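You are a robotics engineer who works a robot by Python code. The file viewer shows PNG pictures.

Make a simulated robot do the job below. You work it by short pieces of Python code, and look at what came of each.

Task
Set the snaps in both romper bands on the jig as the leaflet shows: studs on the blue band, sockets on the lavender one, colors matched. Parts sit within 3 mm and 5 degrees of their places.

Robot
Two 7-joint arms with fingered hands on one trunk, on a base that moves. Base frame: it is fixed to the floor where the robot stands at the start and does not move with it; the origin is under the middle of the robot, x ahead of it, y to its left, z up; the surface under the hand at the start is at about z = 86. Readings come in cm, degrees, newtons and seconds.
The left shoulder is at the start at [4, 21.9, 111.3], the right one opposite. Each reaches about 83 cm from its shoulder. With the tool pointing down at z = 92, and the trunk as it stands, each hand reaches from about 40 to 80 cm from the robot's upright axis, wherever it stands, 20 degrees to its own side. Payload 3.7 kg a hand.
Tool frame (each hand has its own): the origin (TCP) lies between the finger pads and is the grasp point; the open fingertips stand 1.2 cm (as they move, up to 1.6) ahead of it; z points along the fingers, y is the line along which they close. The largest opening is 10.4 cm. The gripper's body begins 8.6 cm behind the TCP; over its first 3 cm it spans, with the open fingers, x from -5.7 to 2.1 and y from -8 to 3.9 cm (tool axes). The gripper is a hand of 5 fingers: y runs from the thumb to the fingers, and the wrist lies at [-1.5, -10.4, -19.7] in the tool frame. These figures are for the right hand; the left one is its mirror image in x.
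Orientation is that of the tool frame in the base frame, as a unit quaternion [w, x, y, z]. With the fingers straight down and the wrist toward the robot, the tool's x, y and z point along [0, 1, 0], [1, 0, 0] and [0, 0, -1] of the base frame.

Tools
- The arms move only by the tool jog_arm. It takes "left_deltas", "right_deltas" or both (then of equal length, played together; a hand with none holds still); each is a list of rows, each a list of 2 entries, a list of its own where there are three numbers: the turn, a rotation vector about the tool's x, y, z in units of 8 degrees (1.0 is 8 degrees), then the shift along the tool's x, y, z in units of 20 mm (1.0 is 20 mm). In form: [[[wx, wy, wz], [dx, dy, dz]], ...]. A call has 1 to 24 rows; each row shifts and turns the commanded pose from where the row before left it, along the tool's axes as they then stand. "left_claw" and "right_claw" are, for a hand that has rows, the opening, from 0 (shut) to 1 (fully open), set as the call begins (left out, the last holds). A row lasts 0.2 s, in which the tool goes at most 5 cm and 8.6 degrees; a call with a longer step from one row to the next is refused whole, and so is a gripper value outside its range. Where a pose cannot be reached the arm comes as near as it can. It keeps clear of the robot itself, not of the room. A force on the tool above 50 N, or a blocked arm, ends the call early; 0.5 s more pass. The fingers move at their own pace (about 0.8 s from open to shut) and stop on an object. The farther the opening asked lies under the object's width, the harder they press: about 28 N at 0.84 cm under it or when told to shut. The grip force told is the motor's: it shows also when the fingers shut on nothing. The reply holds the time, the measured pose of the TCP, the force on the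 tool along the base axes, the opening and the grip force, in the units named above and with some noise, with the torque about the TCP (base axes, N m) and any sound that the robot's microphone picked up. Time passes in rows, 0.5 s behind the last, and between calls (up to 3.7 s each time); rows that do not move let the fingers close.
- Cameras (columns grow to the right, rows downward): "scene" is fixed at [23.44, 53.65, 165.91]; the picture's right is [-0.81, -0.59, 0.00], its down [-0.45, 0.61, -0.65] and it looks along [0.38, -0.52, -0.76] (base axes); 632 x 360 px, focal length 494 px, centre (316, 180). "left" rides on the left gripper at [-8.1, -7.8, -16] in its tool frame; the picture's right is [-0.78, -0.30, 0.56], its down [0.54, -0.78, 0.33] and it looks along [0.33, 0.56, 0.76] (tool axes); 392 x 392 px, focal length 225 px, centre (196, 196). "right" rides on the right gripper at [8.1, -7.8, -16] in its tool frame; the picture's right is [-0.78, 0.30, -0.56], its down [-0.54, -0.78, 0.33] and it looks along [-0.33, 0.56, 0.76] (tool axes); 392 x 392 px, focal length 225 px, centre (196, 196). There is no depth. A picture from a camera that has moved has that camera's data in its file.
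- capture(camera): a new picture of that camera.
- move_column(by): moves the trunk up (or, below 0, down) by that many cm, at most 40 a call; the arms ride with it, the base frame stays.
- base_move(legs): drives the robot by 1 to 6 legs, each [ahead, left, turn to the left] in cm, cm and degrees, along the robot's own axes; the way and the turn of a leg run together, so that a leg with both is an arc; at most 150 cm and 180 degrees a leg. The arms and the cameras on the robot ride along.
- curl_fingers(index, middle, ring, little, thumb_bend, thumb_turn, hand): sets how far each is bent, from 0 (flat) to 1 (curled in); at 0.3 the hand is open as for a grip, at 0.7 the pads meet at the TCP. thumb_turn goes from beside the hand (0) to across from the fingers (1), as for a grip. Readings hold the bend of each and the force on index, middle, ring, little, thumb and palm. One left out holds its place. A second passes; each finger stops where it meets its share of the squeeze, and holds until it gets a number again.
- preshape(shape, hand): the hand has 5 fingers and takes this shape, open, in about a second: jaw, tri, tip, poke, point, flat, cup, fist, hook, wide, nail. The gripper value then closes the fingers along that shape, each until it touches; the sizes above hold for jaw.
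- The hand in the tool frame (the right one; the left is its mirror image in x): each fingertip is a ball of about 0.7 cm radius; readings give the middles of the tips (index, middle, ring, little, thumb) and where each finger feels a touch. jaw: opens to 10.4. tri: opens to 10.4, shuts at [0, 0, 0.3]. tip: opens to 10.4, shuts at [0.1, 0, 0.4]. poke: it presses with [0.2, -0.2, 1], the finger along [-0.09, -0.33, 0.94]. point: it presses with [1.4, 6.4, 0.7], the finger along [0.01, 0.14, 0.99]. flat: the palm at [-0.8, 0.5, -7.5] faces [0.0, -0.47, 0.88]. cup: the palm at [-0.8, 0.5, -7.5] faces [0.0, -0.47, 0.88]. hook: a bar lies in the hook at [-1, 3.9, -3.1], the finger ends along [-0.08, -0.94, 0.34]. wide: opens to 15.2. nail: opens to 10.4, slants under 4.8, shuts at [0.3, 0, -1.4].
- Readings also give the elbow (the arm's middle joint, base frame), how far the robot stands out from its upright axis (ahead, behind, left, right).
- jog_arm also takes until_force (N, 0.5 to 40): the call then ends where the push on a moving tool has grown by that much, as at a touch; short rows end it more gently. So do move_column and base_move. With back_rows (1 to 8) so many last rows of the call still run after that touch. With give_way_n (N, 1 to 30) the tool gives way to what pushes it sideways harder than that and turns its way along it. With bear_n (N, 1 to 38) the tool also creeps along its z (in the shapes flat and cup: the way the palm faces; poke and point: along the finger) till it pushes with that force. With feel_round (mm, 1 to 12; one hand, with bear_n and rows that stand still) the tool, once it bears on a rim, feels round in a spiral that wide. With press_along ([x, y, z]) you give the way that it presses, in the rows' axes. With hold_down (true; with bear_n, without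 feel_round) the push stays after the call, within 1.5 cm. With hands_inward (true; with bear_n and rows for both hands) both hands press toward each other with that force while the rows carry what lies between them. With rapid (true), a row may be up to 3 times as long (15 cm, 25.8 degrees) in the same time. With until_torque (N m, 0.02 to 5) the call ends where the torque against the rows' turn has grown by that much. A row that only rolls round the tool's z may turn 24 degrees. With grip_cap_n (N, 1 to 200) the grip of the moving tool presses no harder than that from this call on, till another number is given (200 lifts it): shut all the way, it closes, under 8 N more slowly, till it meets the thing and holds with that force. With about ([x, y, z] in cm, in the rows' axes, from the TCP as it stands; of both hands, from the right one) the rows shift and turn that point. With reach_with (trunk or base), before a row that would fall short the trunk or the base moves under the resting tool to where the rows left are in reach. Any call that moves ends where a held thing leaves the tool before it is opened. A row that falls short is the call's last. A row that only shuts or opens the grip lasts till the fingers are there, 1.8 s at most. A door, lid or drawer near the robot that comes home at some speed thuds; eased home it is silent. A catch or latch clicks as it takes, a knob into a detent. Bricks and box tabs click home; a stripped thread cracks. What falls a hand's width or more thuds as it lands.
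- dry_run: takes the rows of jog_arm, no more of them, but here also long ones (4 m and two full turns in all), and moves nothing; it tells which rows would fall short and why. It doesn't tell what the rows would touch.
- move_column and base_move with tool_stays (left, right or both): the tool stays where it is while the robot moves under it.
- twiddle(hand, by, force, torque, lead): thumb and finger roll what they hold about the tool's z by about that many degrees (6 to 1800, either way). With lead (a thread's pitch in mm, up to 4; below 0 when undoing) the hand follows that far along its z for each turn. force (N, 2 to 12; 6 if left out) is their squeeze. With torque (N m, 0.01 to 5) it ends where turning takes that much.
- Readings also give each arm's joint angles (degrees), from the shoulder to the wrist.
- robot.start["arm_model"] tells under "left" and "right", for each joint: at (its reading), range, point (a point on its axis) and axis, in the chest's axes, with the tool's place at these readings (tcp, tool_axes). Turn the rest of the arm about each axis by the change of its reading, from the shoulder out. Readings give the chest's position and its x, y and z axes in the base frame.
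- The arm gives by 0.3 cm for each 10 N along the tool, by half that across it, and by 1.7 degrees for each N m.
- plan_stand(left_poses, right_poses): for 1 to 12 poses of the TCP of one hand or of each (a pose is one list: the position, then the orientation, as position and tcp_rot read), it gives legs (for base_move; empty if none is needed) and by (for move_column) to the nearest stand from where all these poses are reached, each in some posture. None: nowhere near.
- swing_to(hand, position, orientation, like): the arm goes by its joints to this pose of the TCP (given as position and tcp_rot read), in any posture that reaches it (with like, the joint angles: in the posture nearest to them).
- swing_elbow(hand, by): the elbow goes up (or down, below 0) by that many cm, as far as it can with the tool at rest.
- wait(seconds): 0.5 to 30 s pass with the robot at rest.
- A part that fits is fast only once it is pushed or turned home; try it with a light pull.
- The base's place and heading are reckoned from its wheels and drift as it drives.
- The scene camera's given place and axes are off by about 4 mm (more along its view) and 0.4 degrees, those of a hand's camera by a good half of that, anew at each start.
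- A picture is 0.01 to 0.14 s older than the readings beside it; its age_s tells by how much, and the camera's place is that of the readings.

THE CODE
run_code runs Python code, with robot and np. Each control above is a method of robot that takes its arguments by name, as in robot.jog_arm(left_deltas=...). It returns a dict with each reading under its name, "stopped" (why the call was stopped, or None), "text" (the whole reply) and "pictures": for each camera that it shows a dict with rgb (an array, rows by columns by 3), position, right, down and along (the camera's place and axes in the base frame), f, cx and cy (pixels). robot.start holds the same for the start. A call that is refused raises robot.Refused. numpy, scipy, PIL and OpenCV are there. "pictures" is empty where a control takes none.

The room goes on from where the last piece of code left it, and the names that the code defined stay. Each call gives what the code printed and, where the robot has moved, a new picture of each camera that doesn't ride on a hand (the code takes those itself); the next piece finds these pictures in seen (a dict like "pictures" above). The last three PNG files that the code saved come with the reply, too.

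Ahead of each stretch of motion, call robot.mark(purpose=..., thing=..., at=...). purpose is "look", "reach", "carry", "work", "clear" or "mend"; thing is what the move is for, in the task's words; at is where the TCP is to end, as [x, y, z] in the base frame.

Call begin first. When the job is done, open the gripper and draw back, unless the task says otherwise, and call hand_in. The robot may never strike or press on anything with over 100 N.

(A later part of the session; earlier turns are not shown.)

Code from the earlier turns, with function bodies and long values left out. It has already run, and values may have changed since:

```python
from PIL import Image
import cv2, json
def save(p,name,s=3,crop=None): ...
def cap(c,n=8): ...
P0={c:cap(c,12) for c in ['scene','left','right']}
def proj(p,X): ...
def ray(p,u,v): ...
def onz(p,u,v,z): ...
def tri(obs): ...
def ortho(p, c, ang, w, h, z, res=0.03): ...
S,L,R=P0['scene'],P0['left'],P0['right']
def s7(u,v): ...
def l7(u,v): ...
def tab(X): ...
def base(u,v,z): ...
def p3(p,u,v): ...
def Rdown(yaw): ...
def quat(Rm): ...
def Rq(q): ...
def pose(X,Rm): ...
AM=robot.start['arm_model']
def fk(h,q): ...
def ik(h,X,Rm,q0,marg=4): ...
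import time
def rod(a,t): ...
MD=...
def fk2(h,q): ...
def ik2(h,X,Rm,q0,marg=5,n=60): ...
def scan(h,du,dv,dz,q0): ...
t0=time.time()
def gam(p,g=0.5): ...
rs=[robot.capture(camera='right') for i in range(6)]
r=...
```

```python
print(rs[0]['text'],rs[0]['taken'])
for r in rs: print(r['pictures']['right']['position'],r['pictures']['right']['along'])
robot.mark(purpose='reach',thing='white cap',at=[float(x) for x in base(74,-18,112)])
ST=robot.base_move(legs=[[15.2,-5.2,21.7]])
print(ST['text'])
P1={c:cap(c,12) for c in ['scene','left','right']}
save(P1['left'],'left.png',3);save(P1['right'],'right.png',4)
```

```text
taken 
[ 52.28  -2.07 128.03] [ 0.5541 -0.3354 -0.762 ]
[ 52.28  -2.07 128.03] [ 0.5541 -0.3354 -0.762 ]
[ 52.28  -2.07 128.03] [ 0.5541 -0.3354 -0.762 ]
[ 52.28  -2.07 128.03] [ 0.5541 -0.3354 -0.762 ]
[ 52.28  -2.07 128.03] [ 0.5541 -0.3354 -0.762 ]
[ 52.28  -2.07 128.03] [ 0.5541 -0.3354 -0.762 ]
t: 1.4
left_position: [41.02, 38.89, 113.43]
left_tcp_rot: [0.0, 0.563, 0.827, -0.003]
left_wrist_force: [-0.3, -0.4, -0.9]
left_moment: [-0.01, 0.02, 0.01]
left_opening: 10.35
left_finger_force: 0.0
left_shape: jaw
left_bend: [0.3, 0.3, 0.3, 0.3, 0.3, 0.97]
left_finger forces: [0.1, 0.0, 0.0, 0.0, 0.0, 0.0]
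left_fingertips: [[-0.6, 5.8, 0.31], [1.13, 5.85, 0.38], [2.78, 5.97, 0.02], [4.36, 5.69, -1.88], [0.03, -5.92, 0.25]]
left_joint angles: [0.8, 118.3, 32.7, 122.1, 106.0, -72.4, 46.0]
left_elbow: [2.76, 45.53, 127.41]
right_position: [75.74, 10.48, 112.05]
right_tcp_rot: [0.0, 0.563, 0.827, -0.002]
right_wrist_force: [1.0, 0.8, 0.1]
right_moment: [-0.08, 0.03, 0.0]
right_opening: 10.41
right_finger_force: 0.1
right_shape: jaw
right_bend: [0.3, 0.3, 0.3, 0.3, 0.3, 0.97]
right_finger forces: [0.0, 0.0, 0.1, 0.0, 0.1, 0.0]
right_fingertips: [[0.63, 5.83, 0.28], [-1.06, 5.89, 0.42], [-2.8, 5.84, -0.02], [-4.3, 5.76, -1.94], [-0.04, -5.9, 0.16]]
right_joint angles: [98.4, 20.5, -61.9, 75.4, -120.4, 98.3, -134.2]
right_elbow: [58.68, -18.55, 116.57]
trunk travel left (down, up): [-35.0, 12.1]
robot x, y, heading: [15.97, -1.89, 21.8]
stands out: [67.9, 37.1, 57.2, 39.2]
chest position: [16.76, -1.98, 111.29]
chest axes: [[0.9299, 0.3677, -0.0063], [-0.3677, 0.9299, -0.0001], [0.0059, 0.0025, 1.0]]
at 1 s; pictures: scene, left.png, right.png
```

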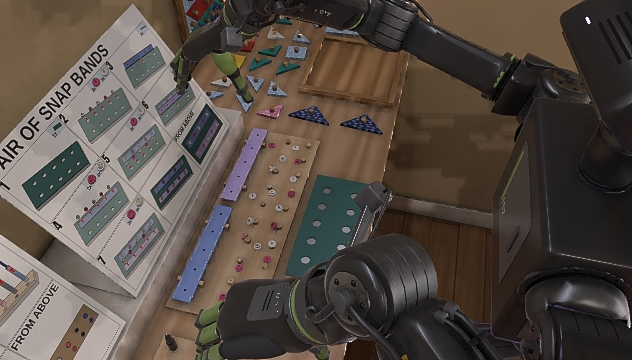

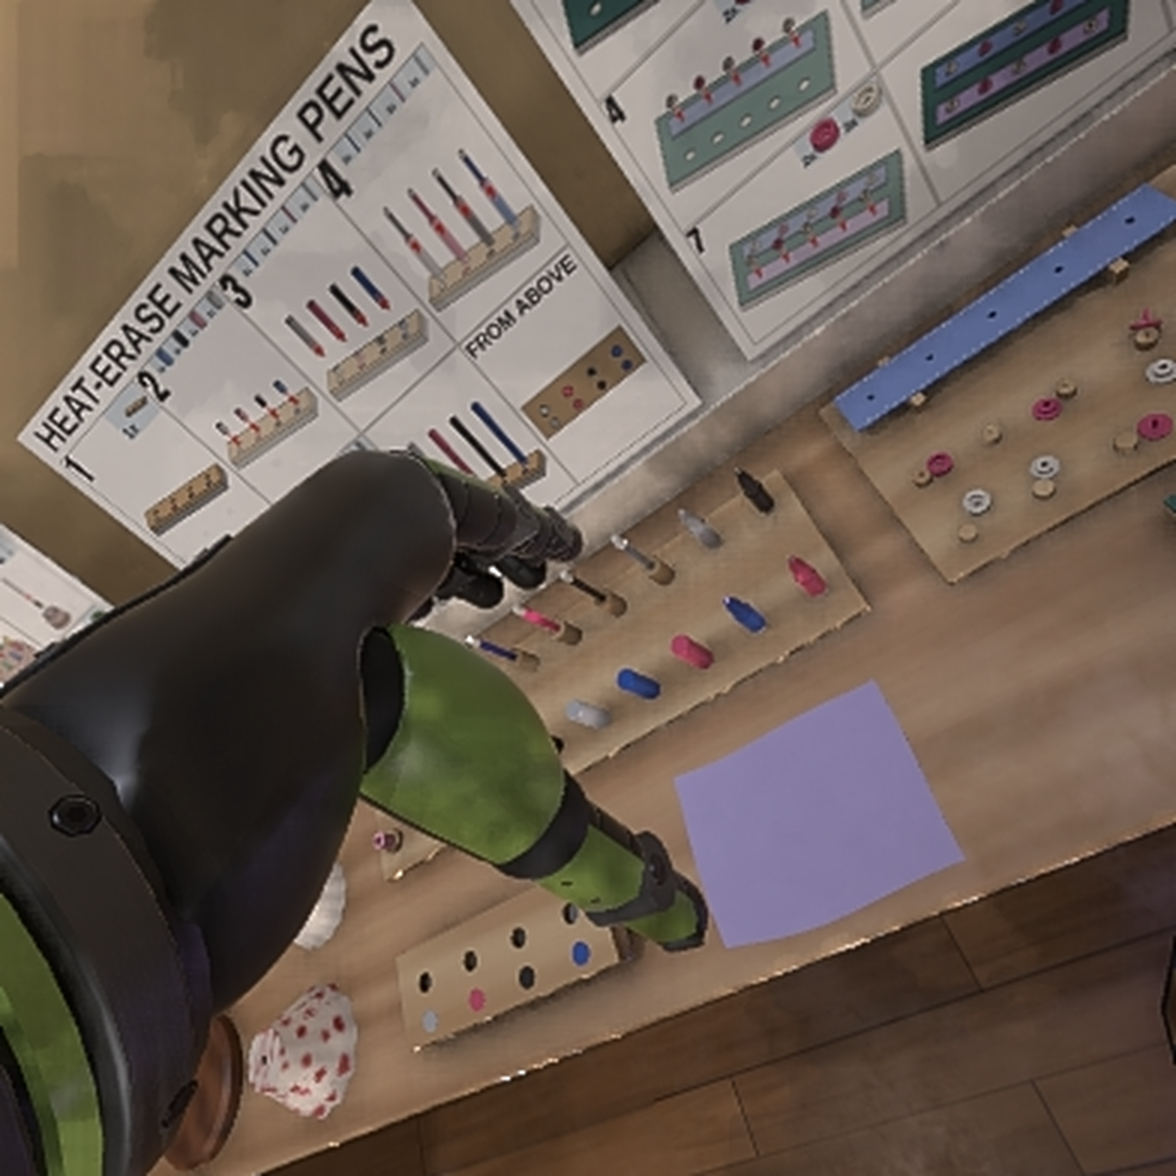

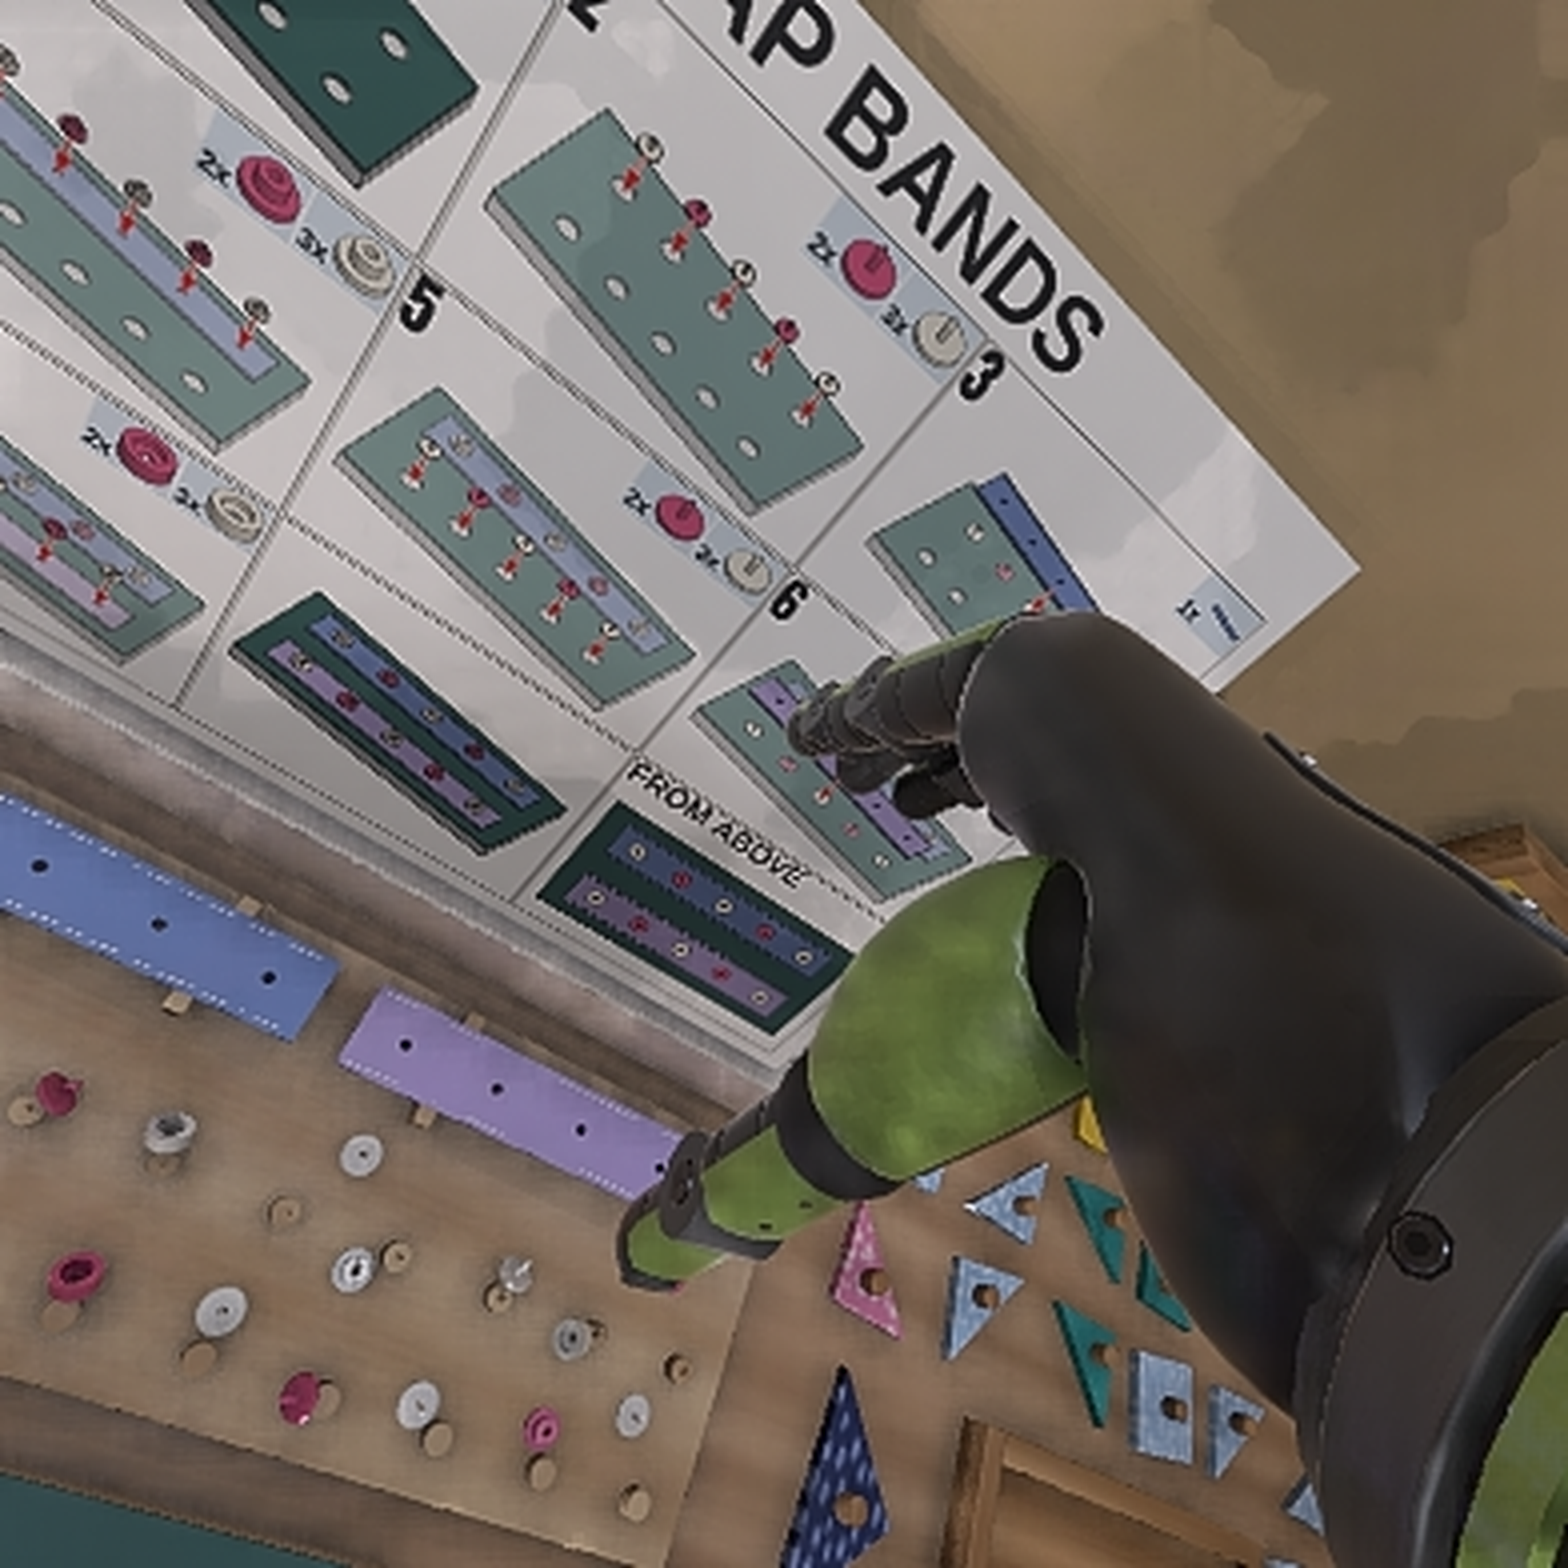

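```python
R1=cap('right',30)
def tile(ims,cols):
    h=max(i.shape[0] for i in ims);w=max(i.shape[1] for i in ims);rows=(len(ims)+cols-1)//cols
    o=np.zeros((rows*h,cols*w,3),np.uint8)
    for k,i in enumerate(ims): o[k//cols*h:k//cols*h+i.shape[0],k%cols*w:k%cols*w+i.shape[1]]=i
    return o
def cropz(p,c,r,s):
    im=p['rgb'] if isinstance(p,dict) else p
    n=int(2*r*s);g=(np.arange(n)-n/2+.5)/s
    mx,my=np.meshgrid(c[0]+g,c[1]+g)
    return cv2.remap(im,mx.astype(np.float32),my.astype(np.float32),cv2.INTER_LANCZOS4)
Image.fromarray(tile([cropz(R1,(x/4,y/4),28,14) for x,y in [(315,225),(905,300),(190,485),(715,545)]],2)).save('a.png')
save(R1,'b.png',9,(0,255,185,392))
save(cap('left',20),'c.png',12,(270,80,392,200))
```

```text
at 1 s; pictures: a.png, b.png, c.png
```

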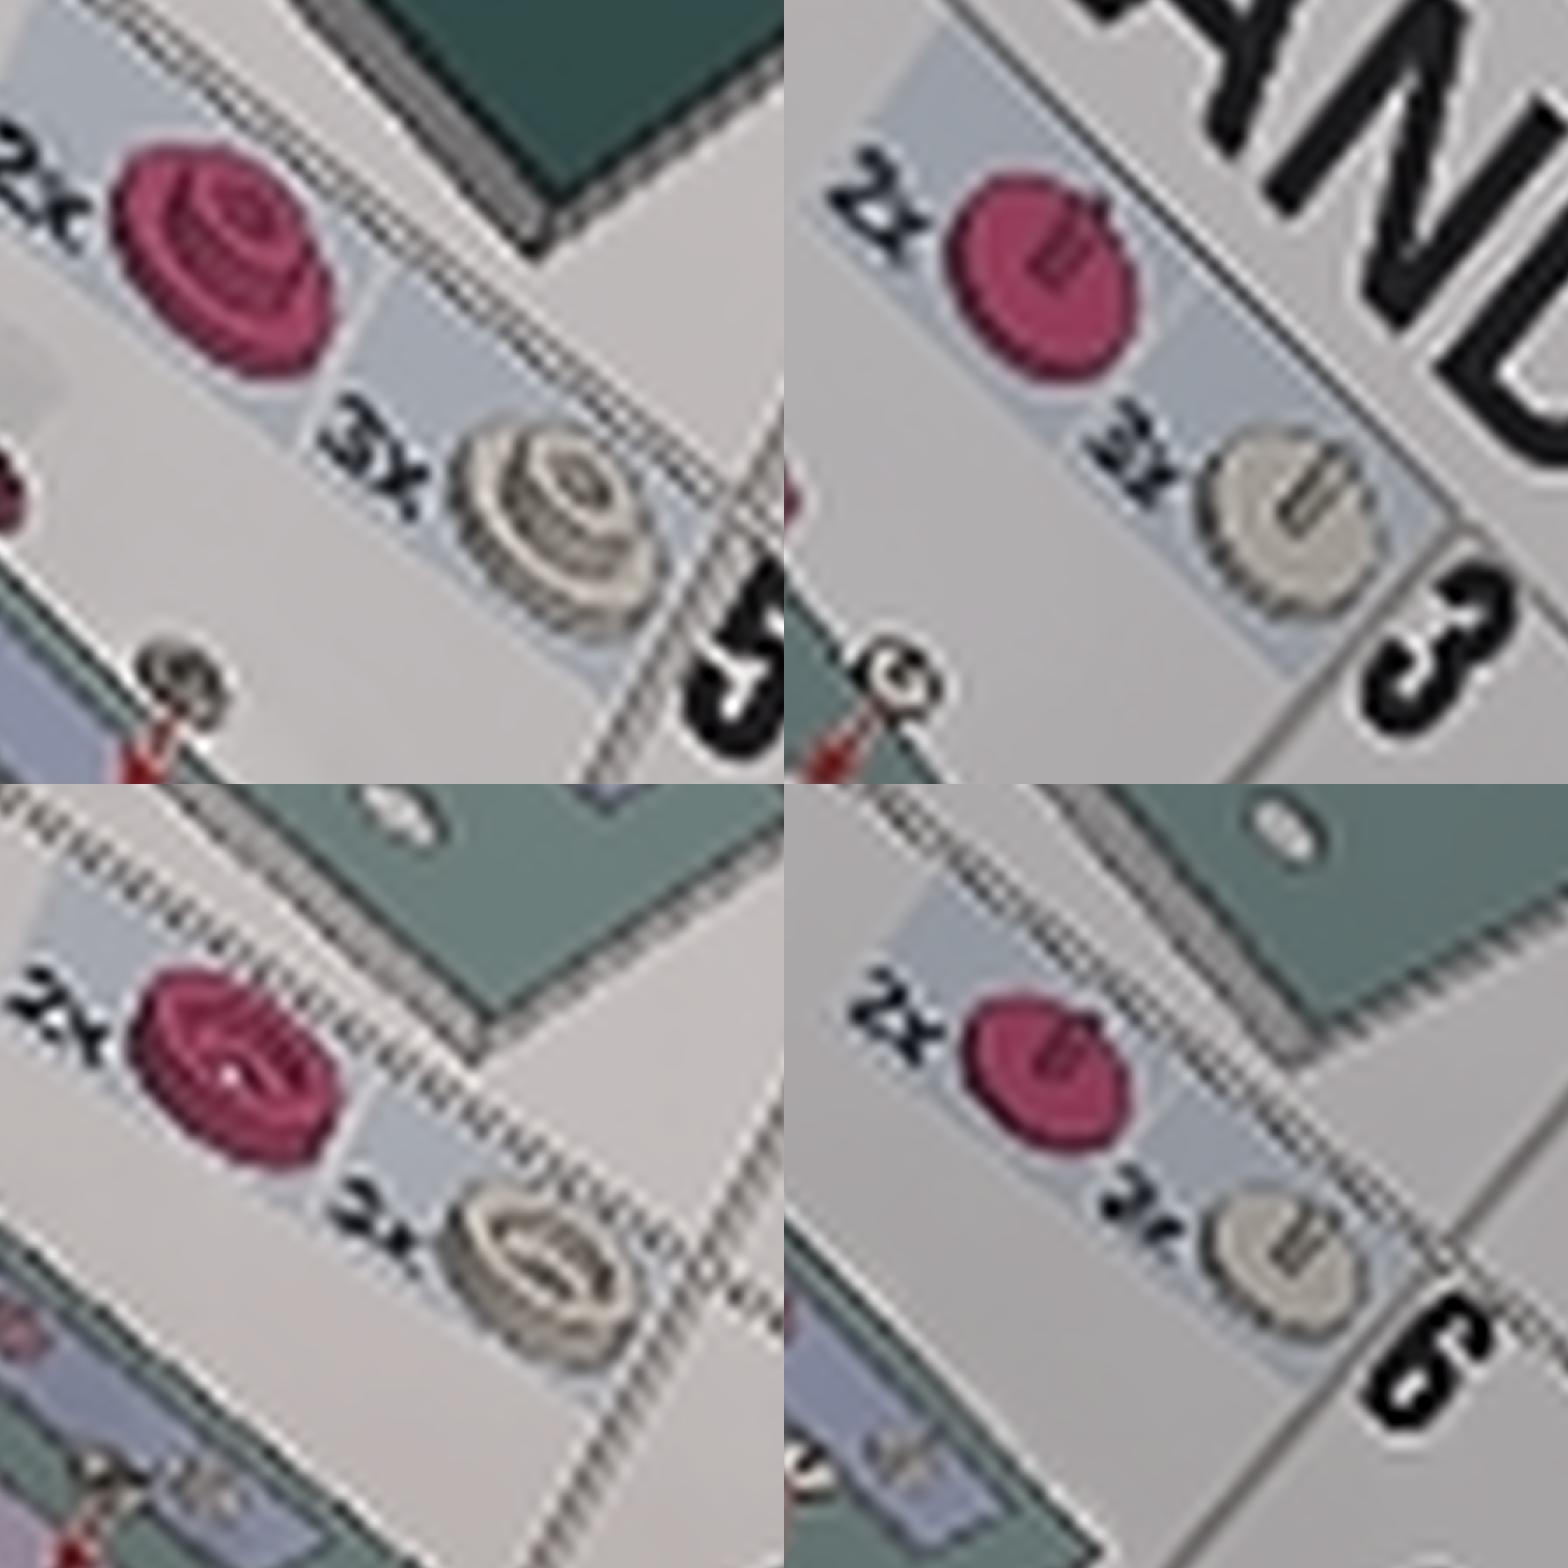

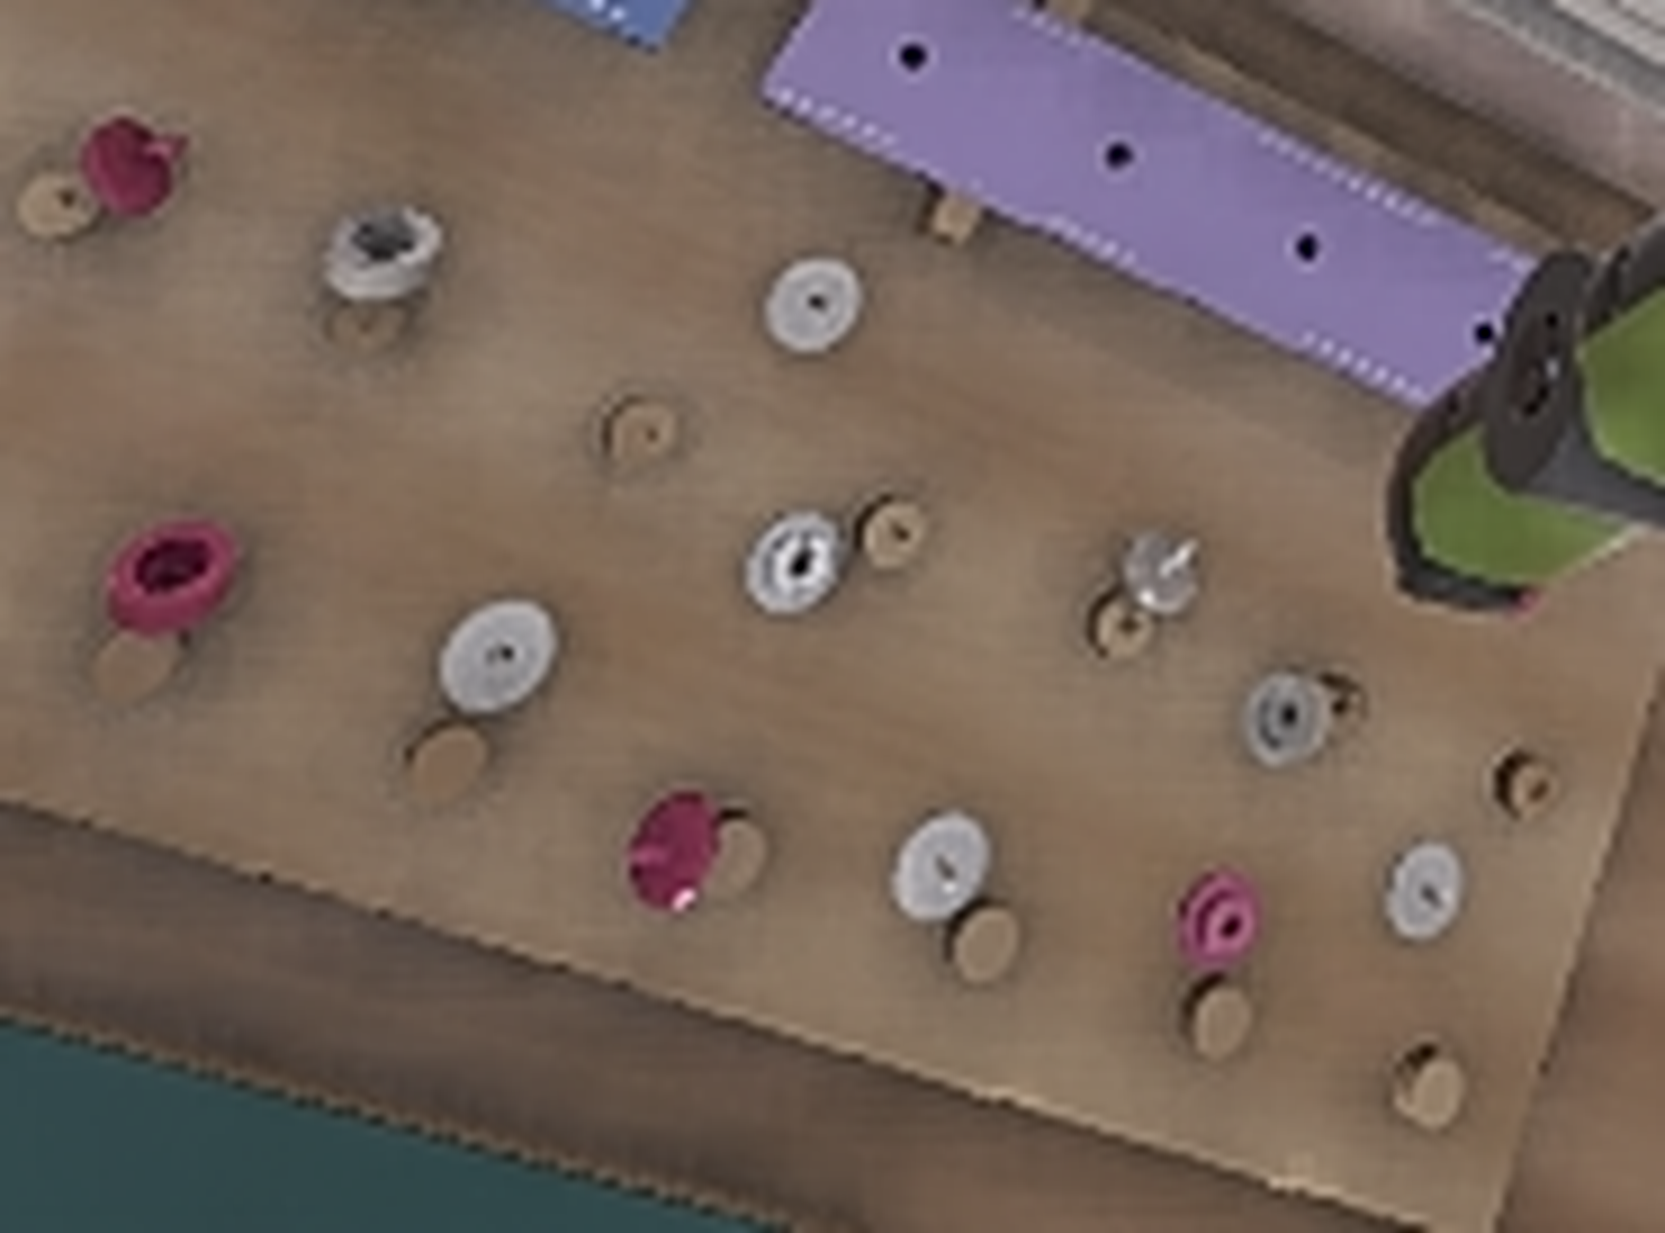

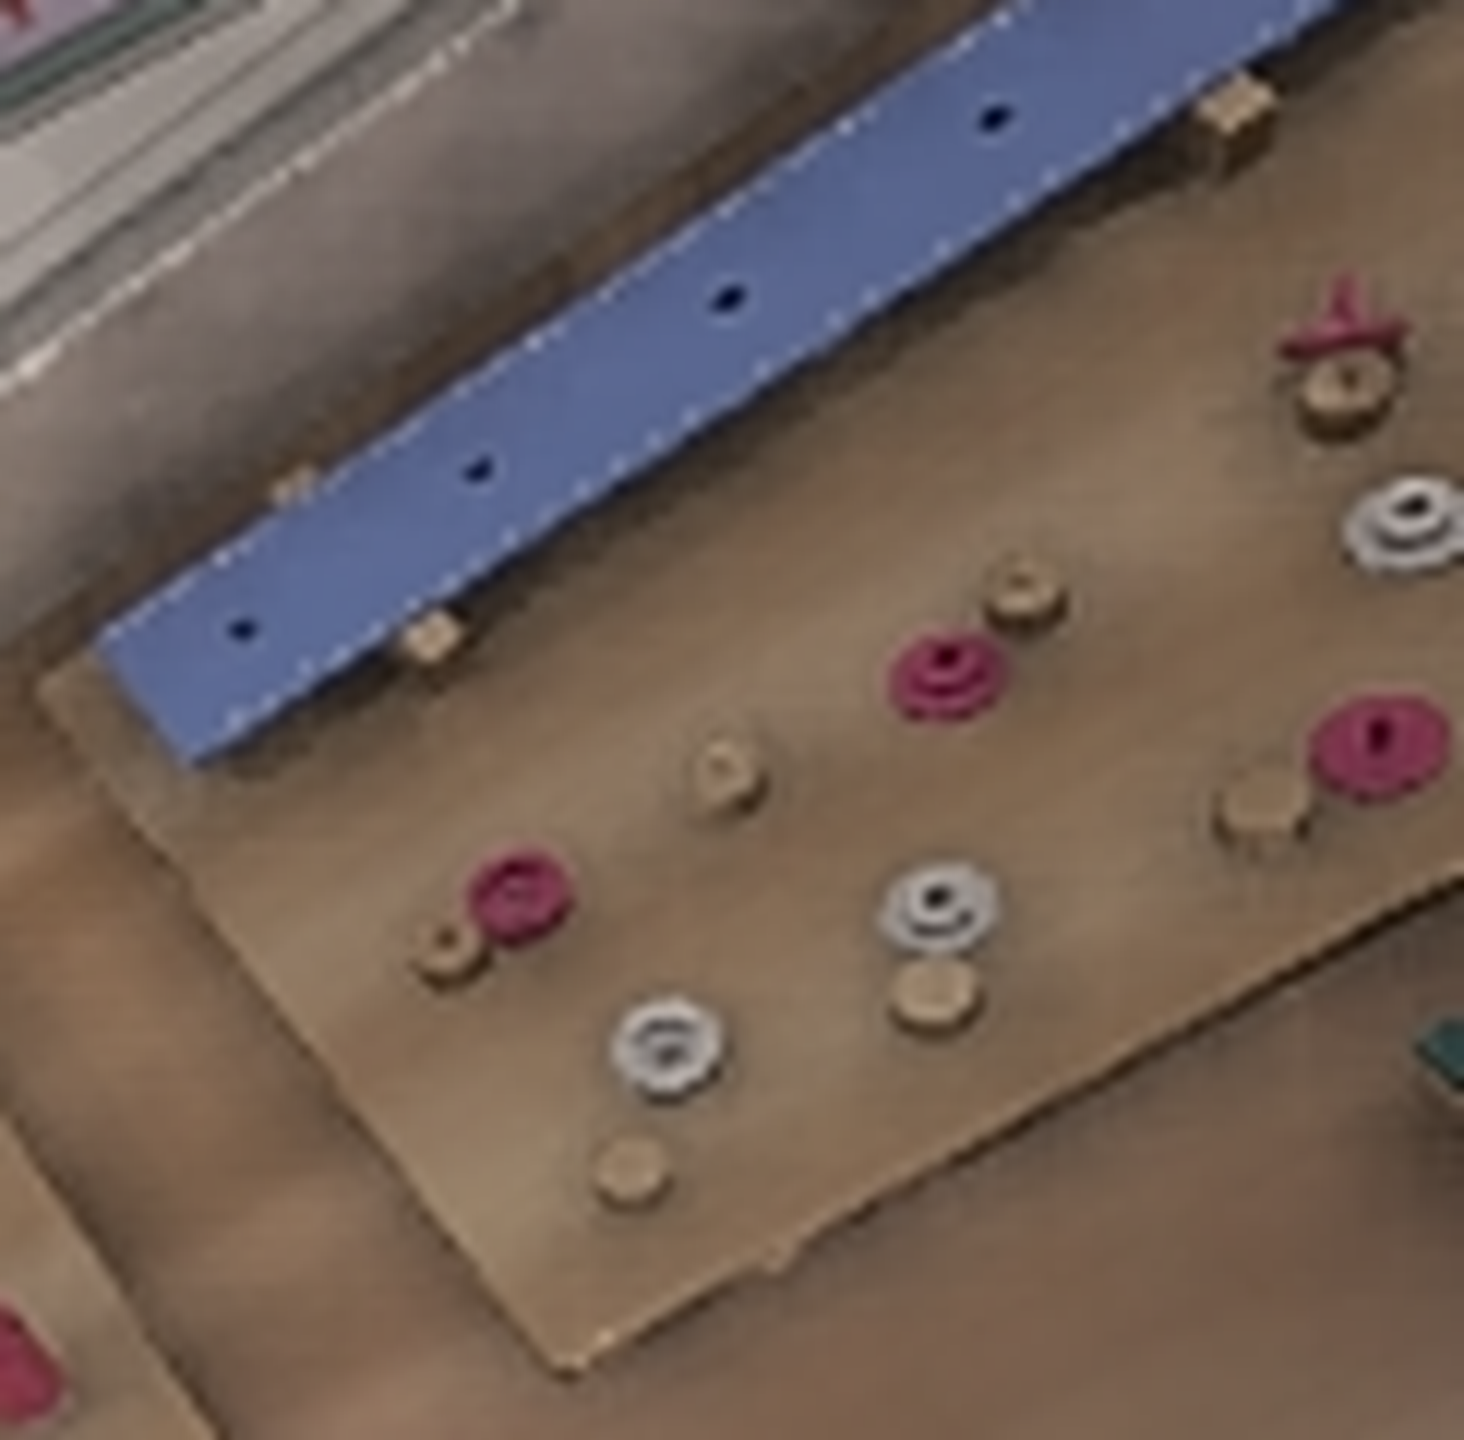

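```python
def o2t(px,py,z=86.7):
    a=np.radians(40);up=np.array([np.cos(a),np.sin(a)]);rt=np.array([np.sin(a),-np.cos(a)])
    xy=np.array([60,14])+(px-1771/2)*.035*rt-(py-1200/2)*.035*up
    return tab(np.r_[xy,z])
parts={1:('P','socket',535,283),3:('P','stud',700,356),4:('P','cap*',895,382),5:('W','socket*',995,408),6:('W','cap',1178,418),7:('W','stud',1196,535),8:('W','cap*',1385,535),9:('W','socket*',1465,602),10:('P','cap',1585,536),11:('W','socket',509,382),12:('W','stud',611,425),13:('P','cap',742,503),14:('W','stud',828,452),15:('W','cap^',836,530),16:('P','socket*',958,540),17:('W','cap',1080,572),18:('P','cap*',1178,646),19:('W','cap',1293,663),20:('P','stud',1437,692),21:('W','cap',1553,686)}
for k,v in parts.items(): print(k,v[:2],o2t(*v[2:]).round(2))
for p in [(500,278),(622,317),(745,356),(868,397),(993,438),(1115,478),(1238,518),(1362,555),(1612,638),(456,411),(577,451),(700,490),(945,570),(1070,610),(1320,692),(1440,732),(1575,770)]: print(o2t(*p).round(2))
def otab(p,uc,vc,w,h,z,res=0.03,grid=True):
    o=ortho(p,base(uc,vc,z),21.7,w,h,z,res)
    if grid:
        for u in range(int(np.ceil(uc-h/2)),int(uc+h/2)+1):
            y=int(round(o.shape[0]/2-(u-uc)/res));cv2.line(o,(0,y),(12,y),(255,255,0),1);cv2.putText(o,str(u),(14,y+4),0,.45,(255,255,0),1)
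        for v in range(int(np.ceil(vc-w/2)),int(vc+w/2)+1):
            x=int(round(o.shape[1]/2-(v-vc)/res));cv2.line(o,(x,0),(x,12),(255,255,0),1)
            if w<20 or v%2==0: cv2.putText(o,str(v),(x-12,26),0,.45,(255,255,0),1)
    return o
Image.fromarray(otab(R1,67,-21,34,22,86.5,.022)).save('a.png')
Image.fromarray(otab(P0['right'],67,-21,34,22,86.5,.022)).save('b.png')
Image.fromarray(otab(P1['scene'],62,-13,50,34,86.5,.03)).save('c.png')
```

```text
1 ('P', 'socket') [67.61  5.95 86.7 ]
3 ('P', 'stud') [66.99 -0.33 86.7 ]
4 ('P', 'cap*') [68.27 -7.1  86.7 ]
5 ('W', 'socket*') [ 68.51 -10.71  86.7 ]
6 ('W', 'cap') [ 70.19 -16.9   86.7 ]
7 ('W', 'stud') [ 66.5  -18.78  86.7 ]
8 ('W', 'cap*') [ 68.57 -25.06  86.7 ]
9 ('W', 'socket*') [ 67.23 -28.46  86.7 ]
10 ('P', 'cap') [ 70.74 -31.72  86.7 ]
11 ('W', 'socket') [64.03  5.73 86.7 ]
12 ('W', 'stud') [63.72  1.87 86.7 ]
13 ('P', 'cap') [62.57 -3.34 86.7 ]
14 ('W', 'stud') [65.21 -5.64 86.7 ]
15 ('W', 'cap^') [62.71 -6.76 86.7 ]
16 ('P', 'socket*') [ 63.71 -10.93  86.7 ]
17 ('W', 'cap') [ 63.99 -15.33  86.7 ]
18 ('P', 'cap*') [ 62.61 -19.4   86.7 ]
19 ('W', 'cap') [ 63.31 -23.41  86.7 ]
20 ('P', 'stud') [ 63.93 -28.51  86.7 ]
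21 ('W', 'cap') [ 65.4 -32.3  86.7]
[67.39  7.17 86.7 ]
[67.43  2.69 86.7 ]
[67.49 -1.83 86.7 ]
[67.48 -6.36 86.7 ]
[ 67.49 -10.97  86.7 ]
[ 67.5  -15.46  86.7 ]
[ 67.52 -19.99  86.7 ]
[ 67.66 -24.52  86.7 ]
[ 67.65 -33.74  86.7 ]
[62.48  7.17 86.7 ]
[62.49  2.71 86.7 ]
[62.54 -1.8  86.7 ]
[ 62.58 -10.82  86.7 ]
[ 62.62 -15.42  86.7 ]
[ 62.64 -24.63  86.7 ]
[ 62.63 -29.05  86.7 ]
[ 62.85 -33.96  86.7 ]
at 1 s; pictures: a.png, b.png, c.png
```

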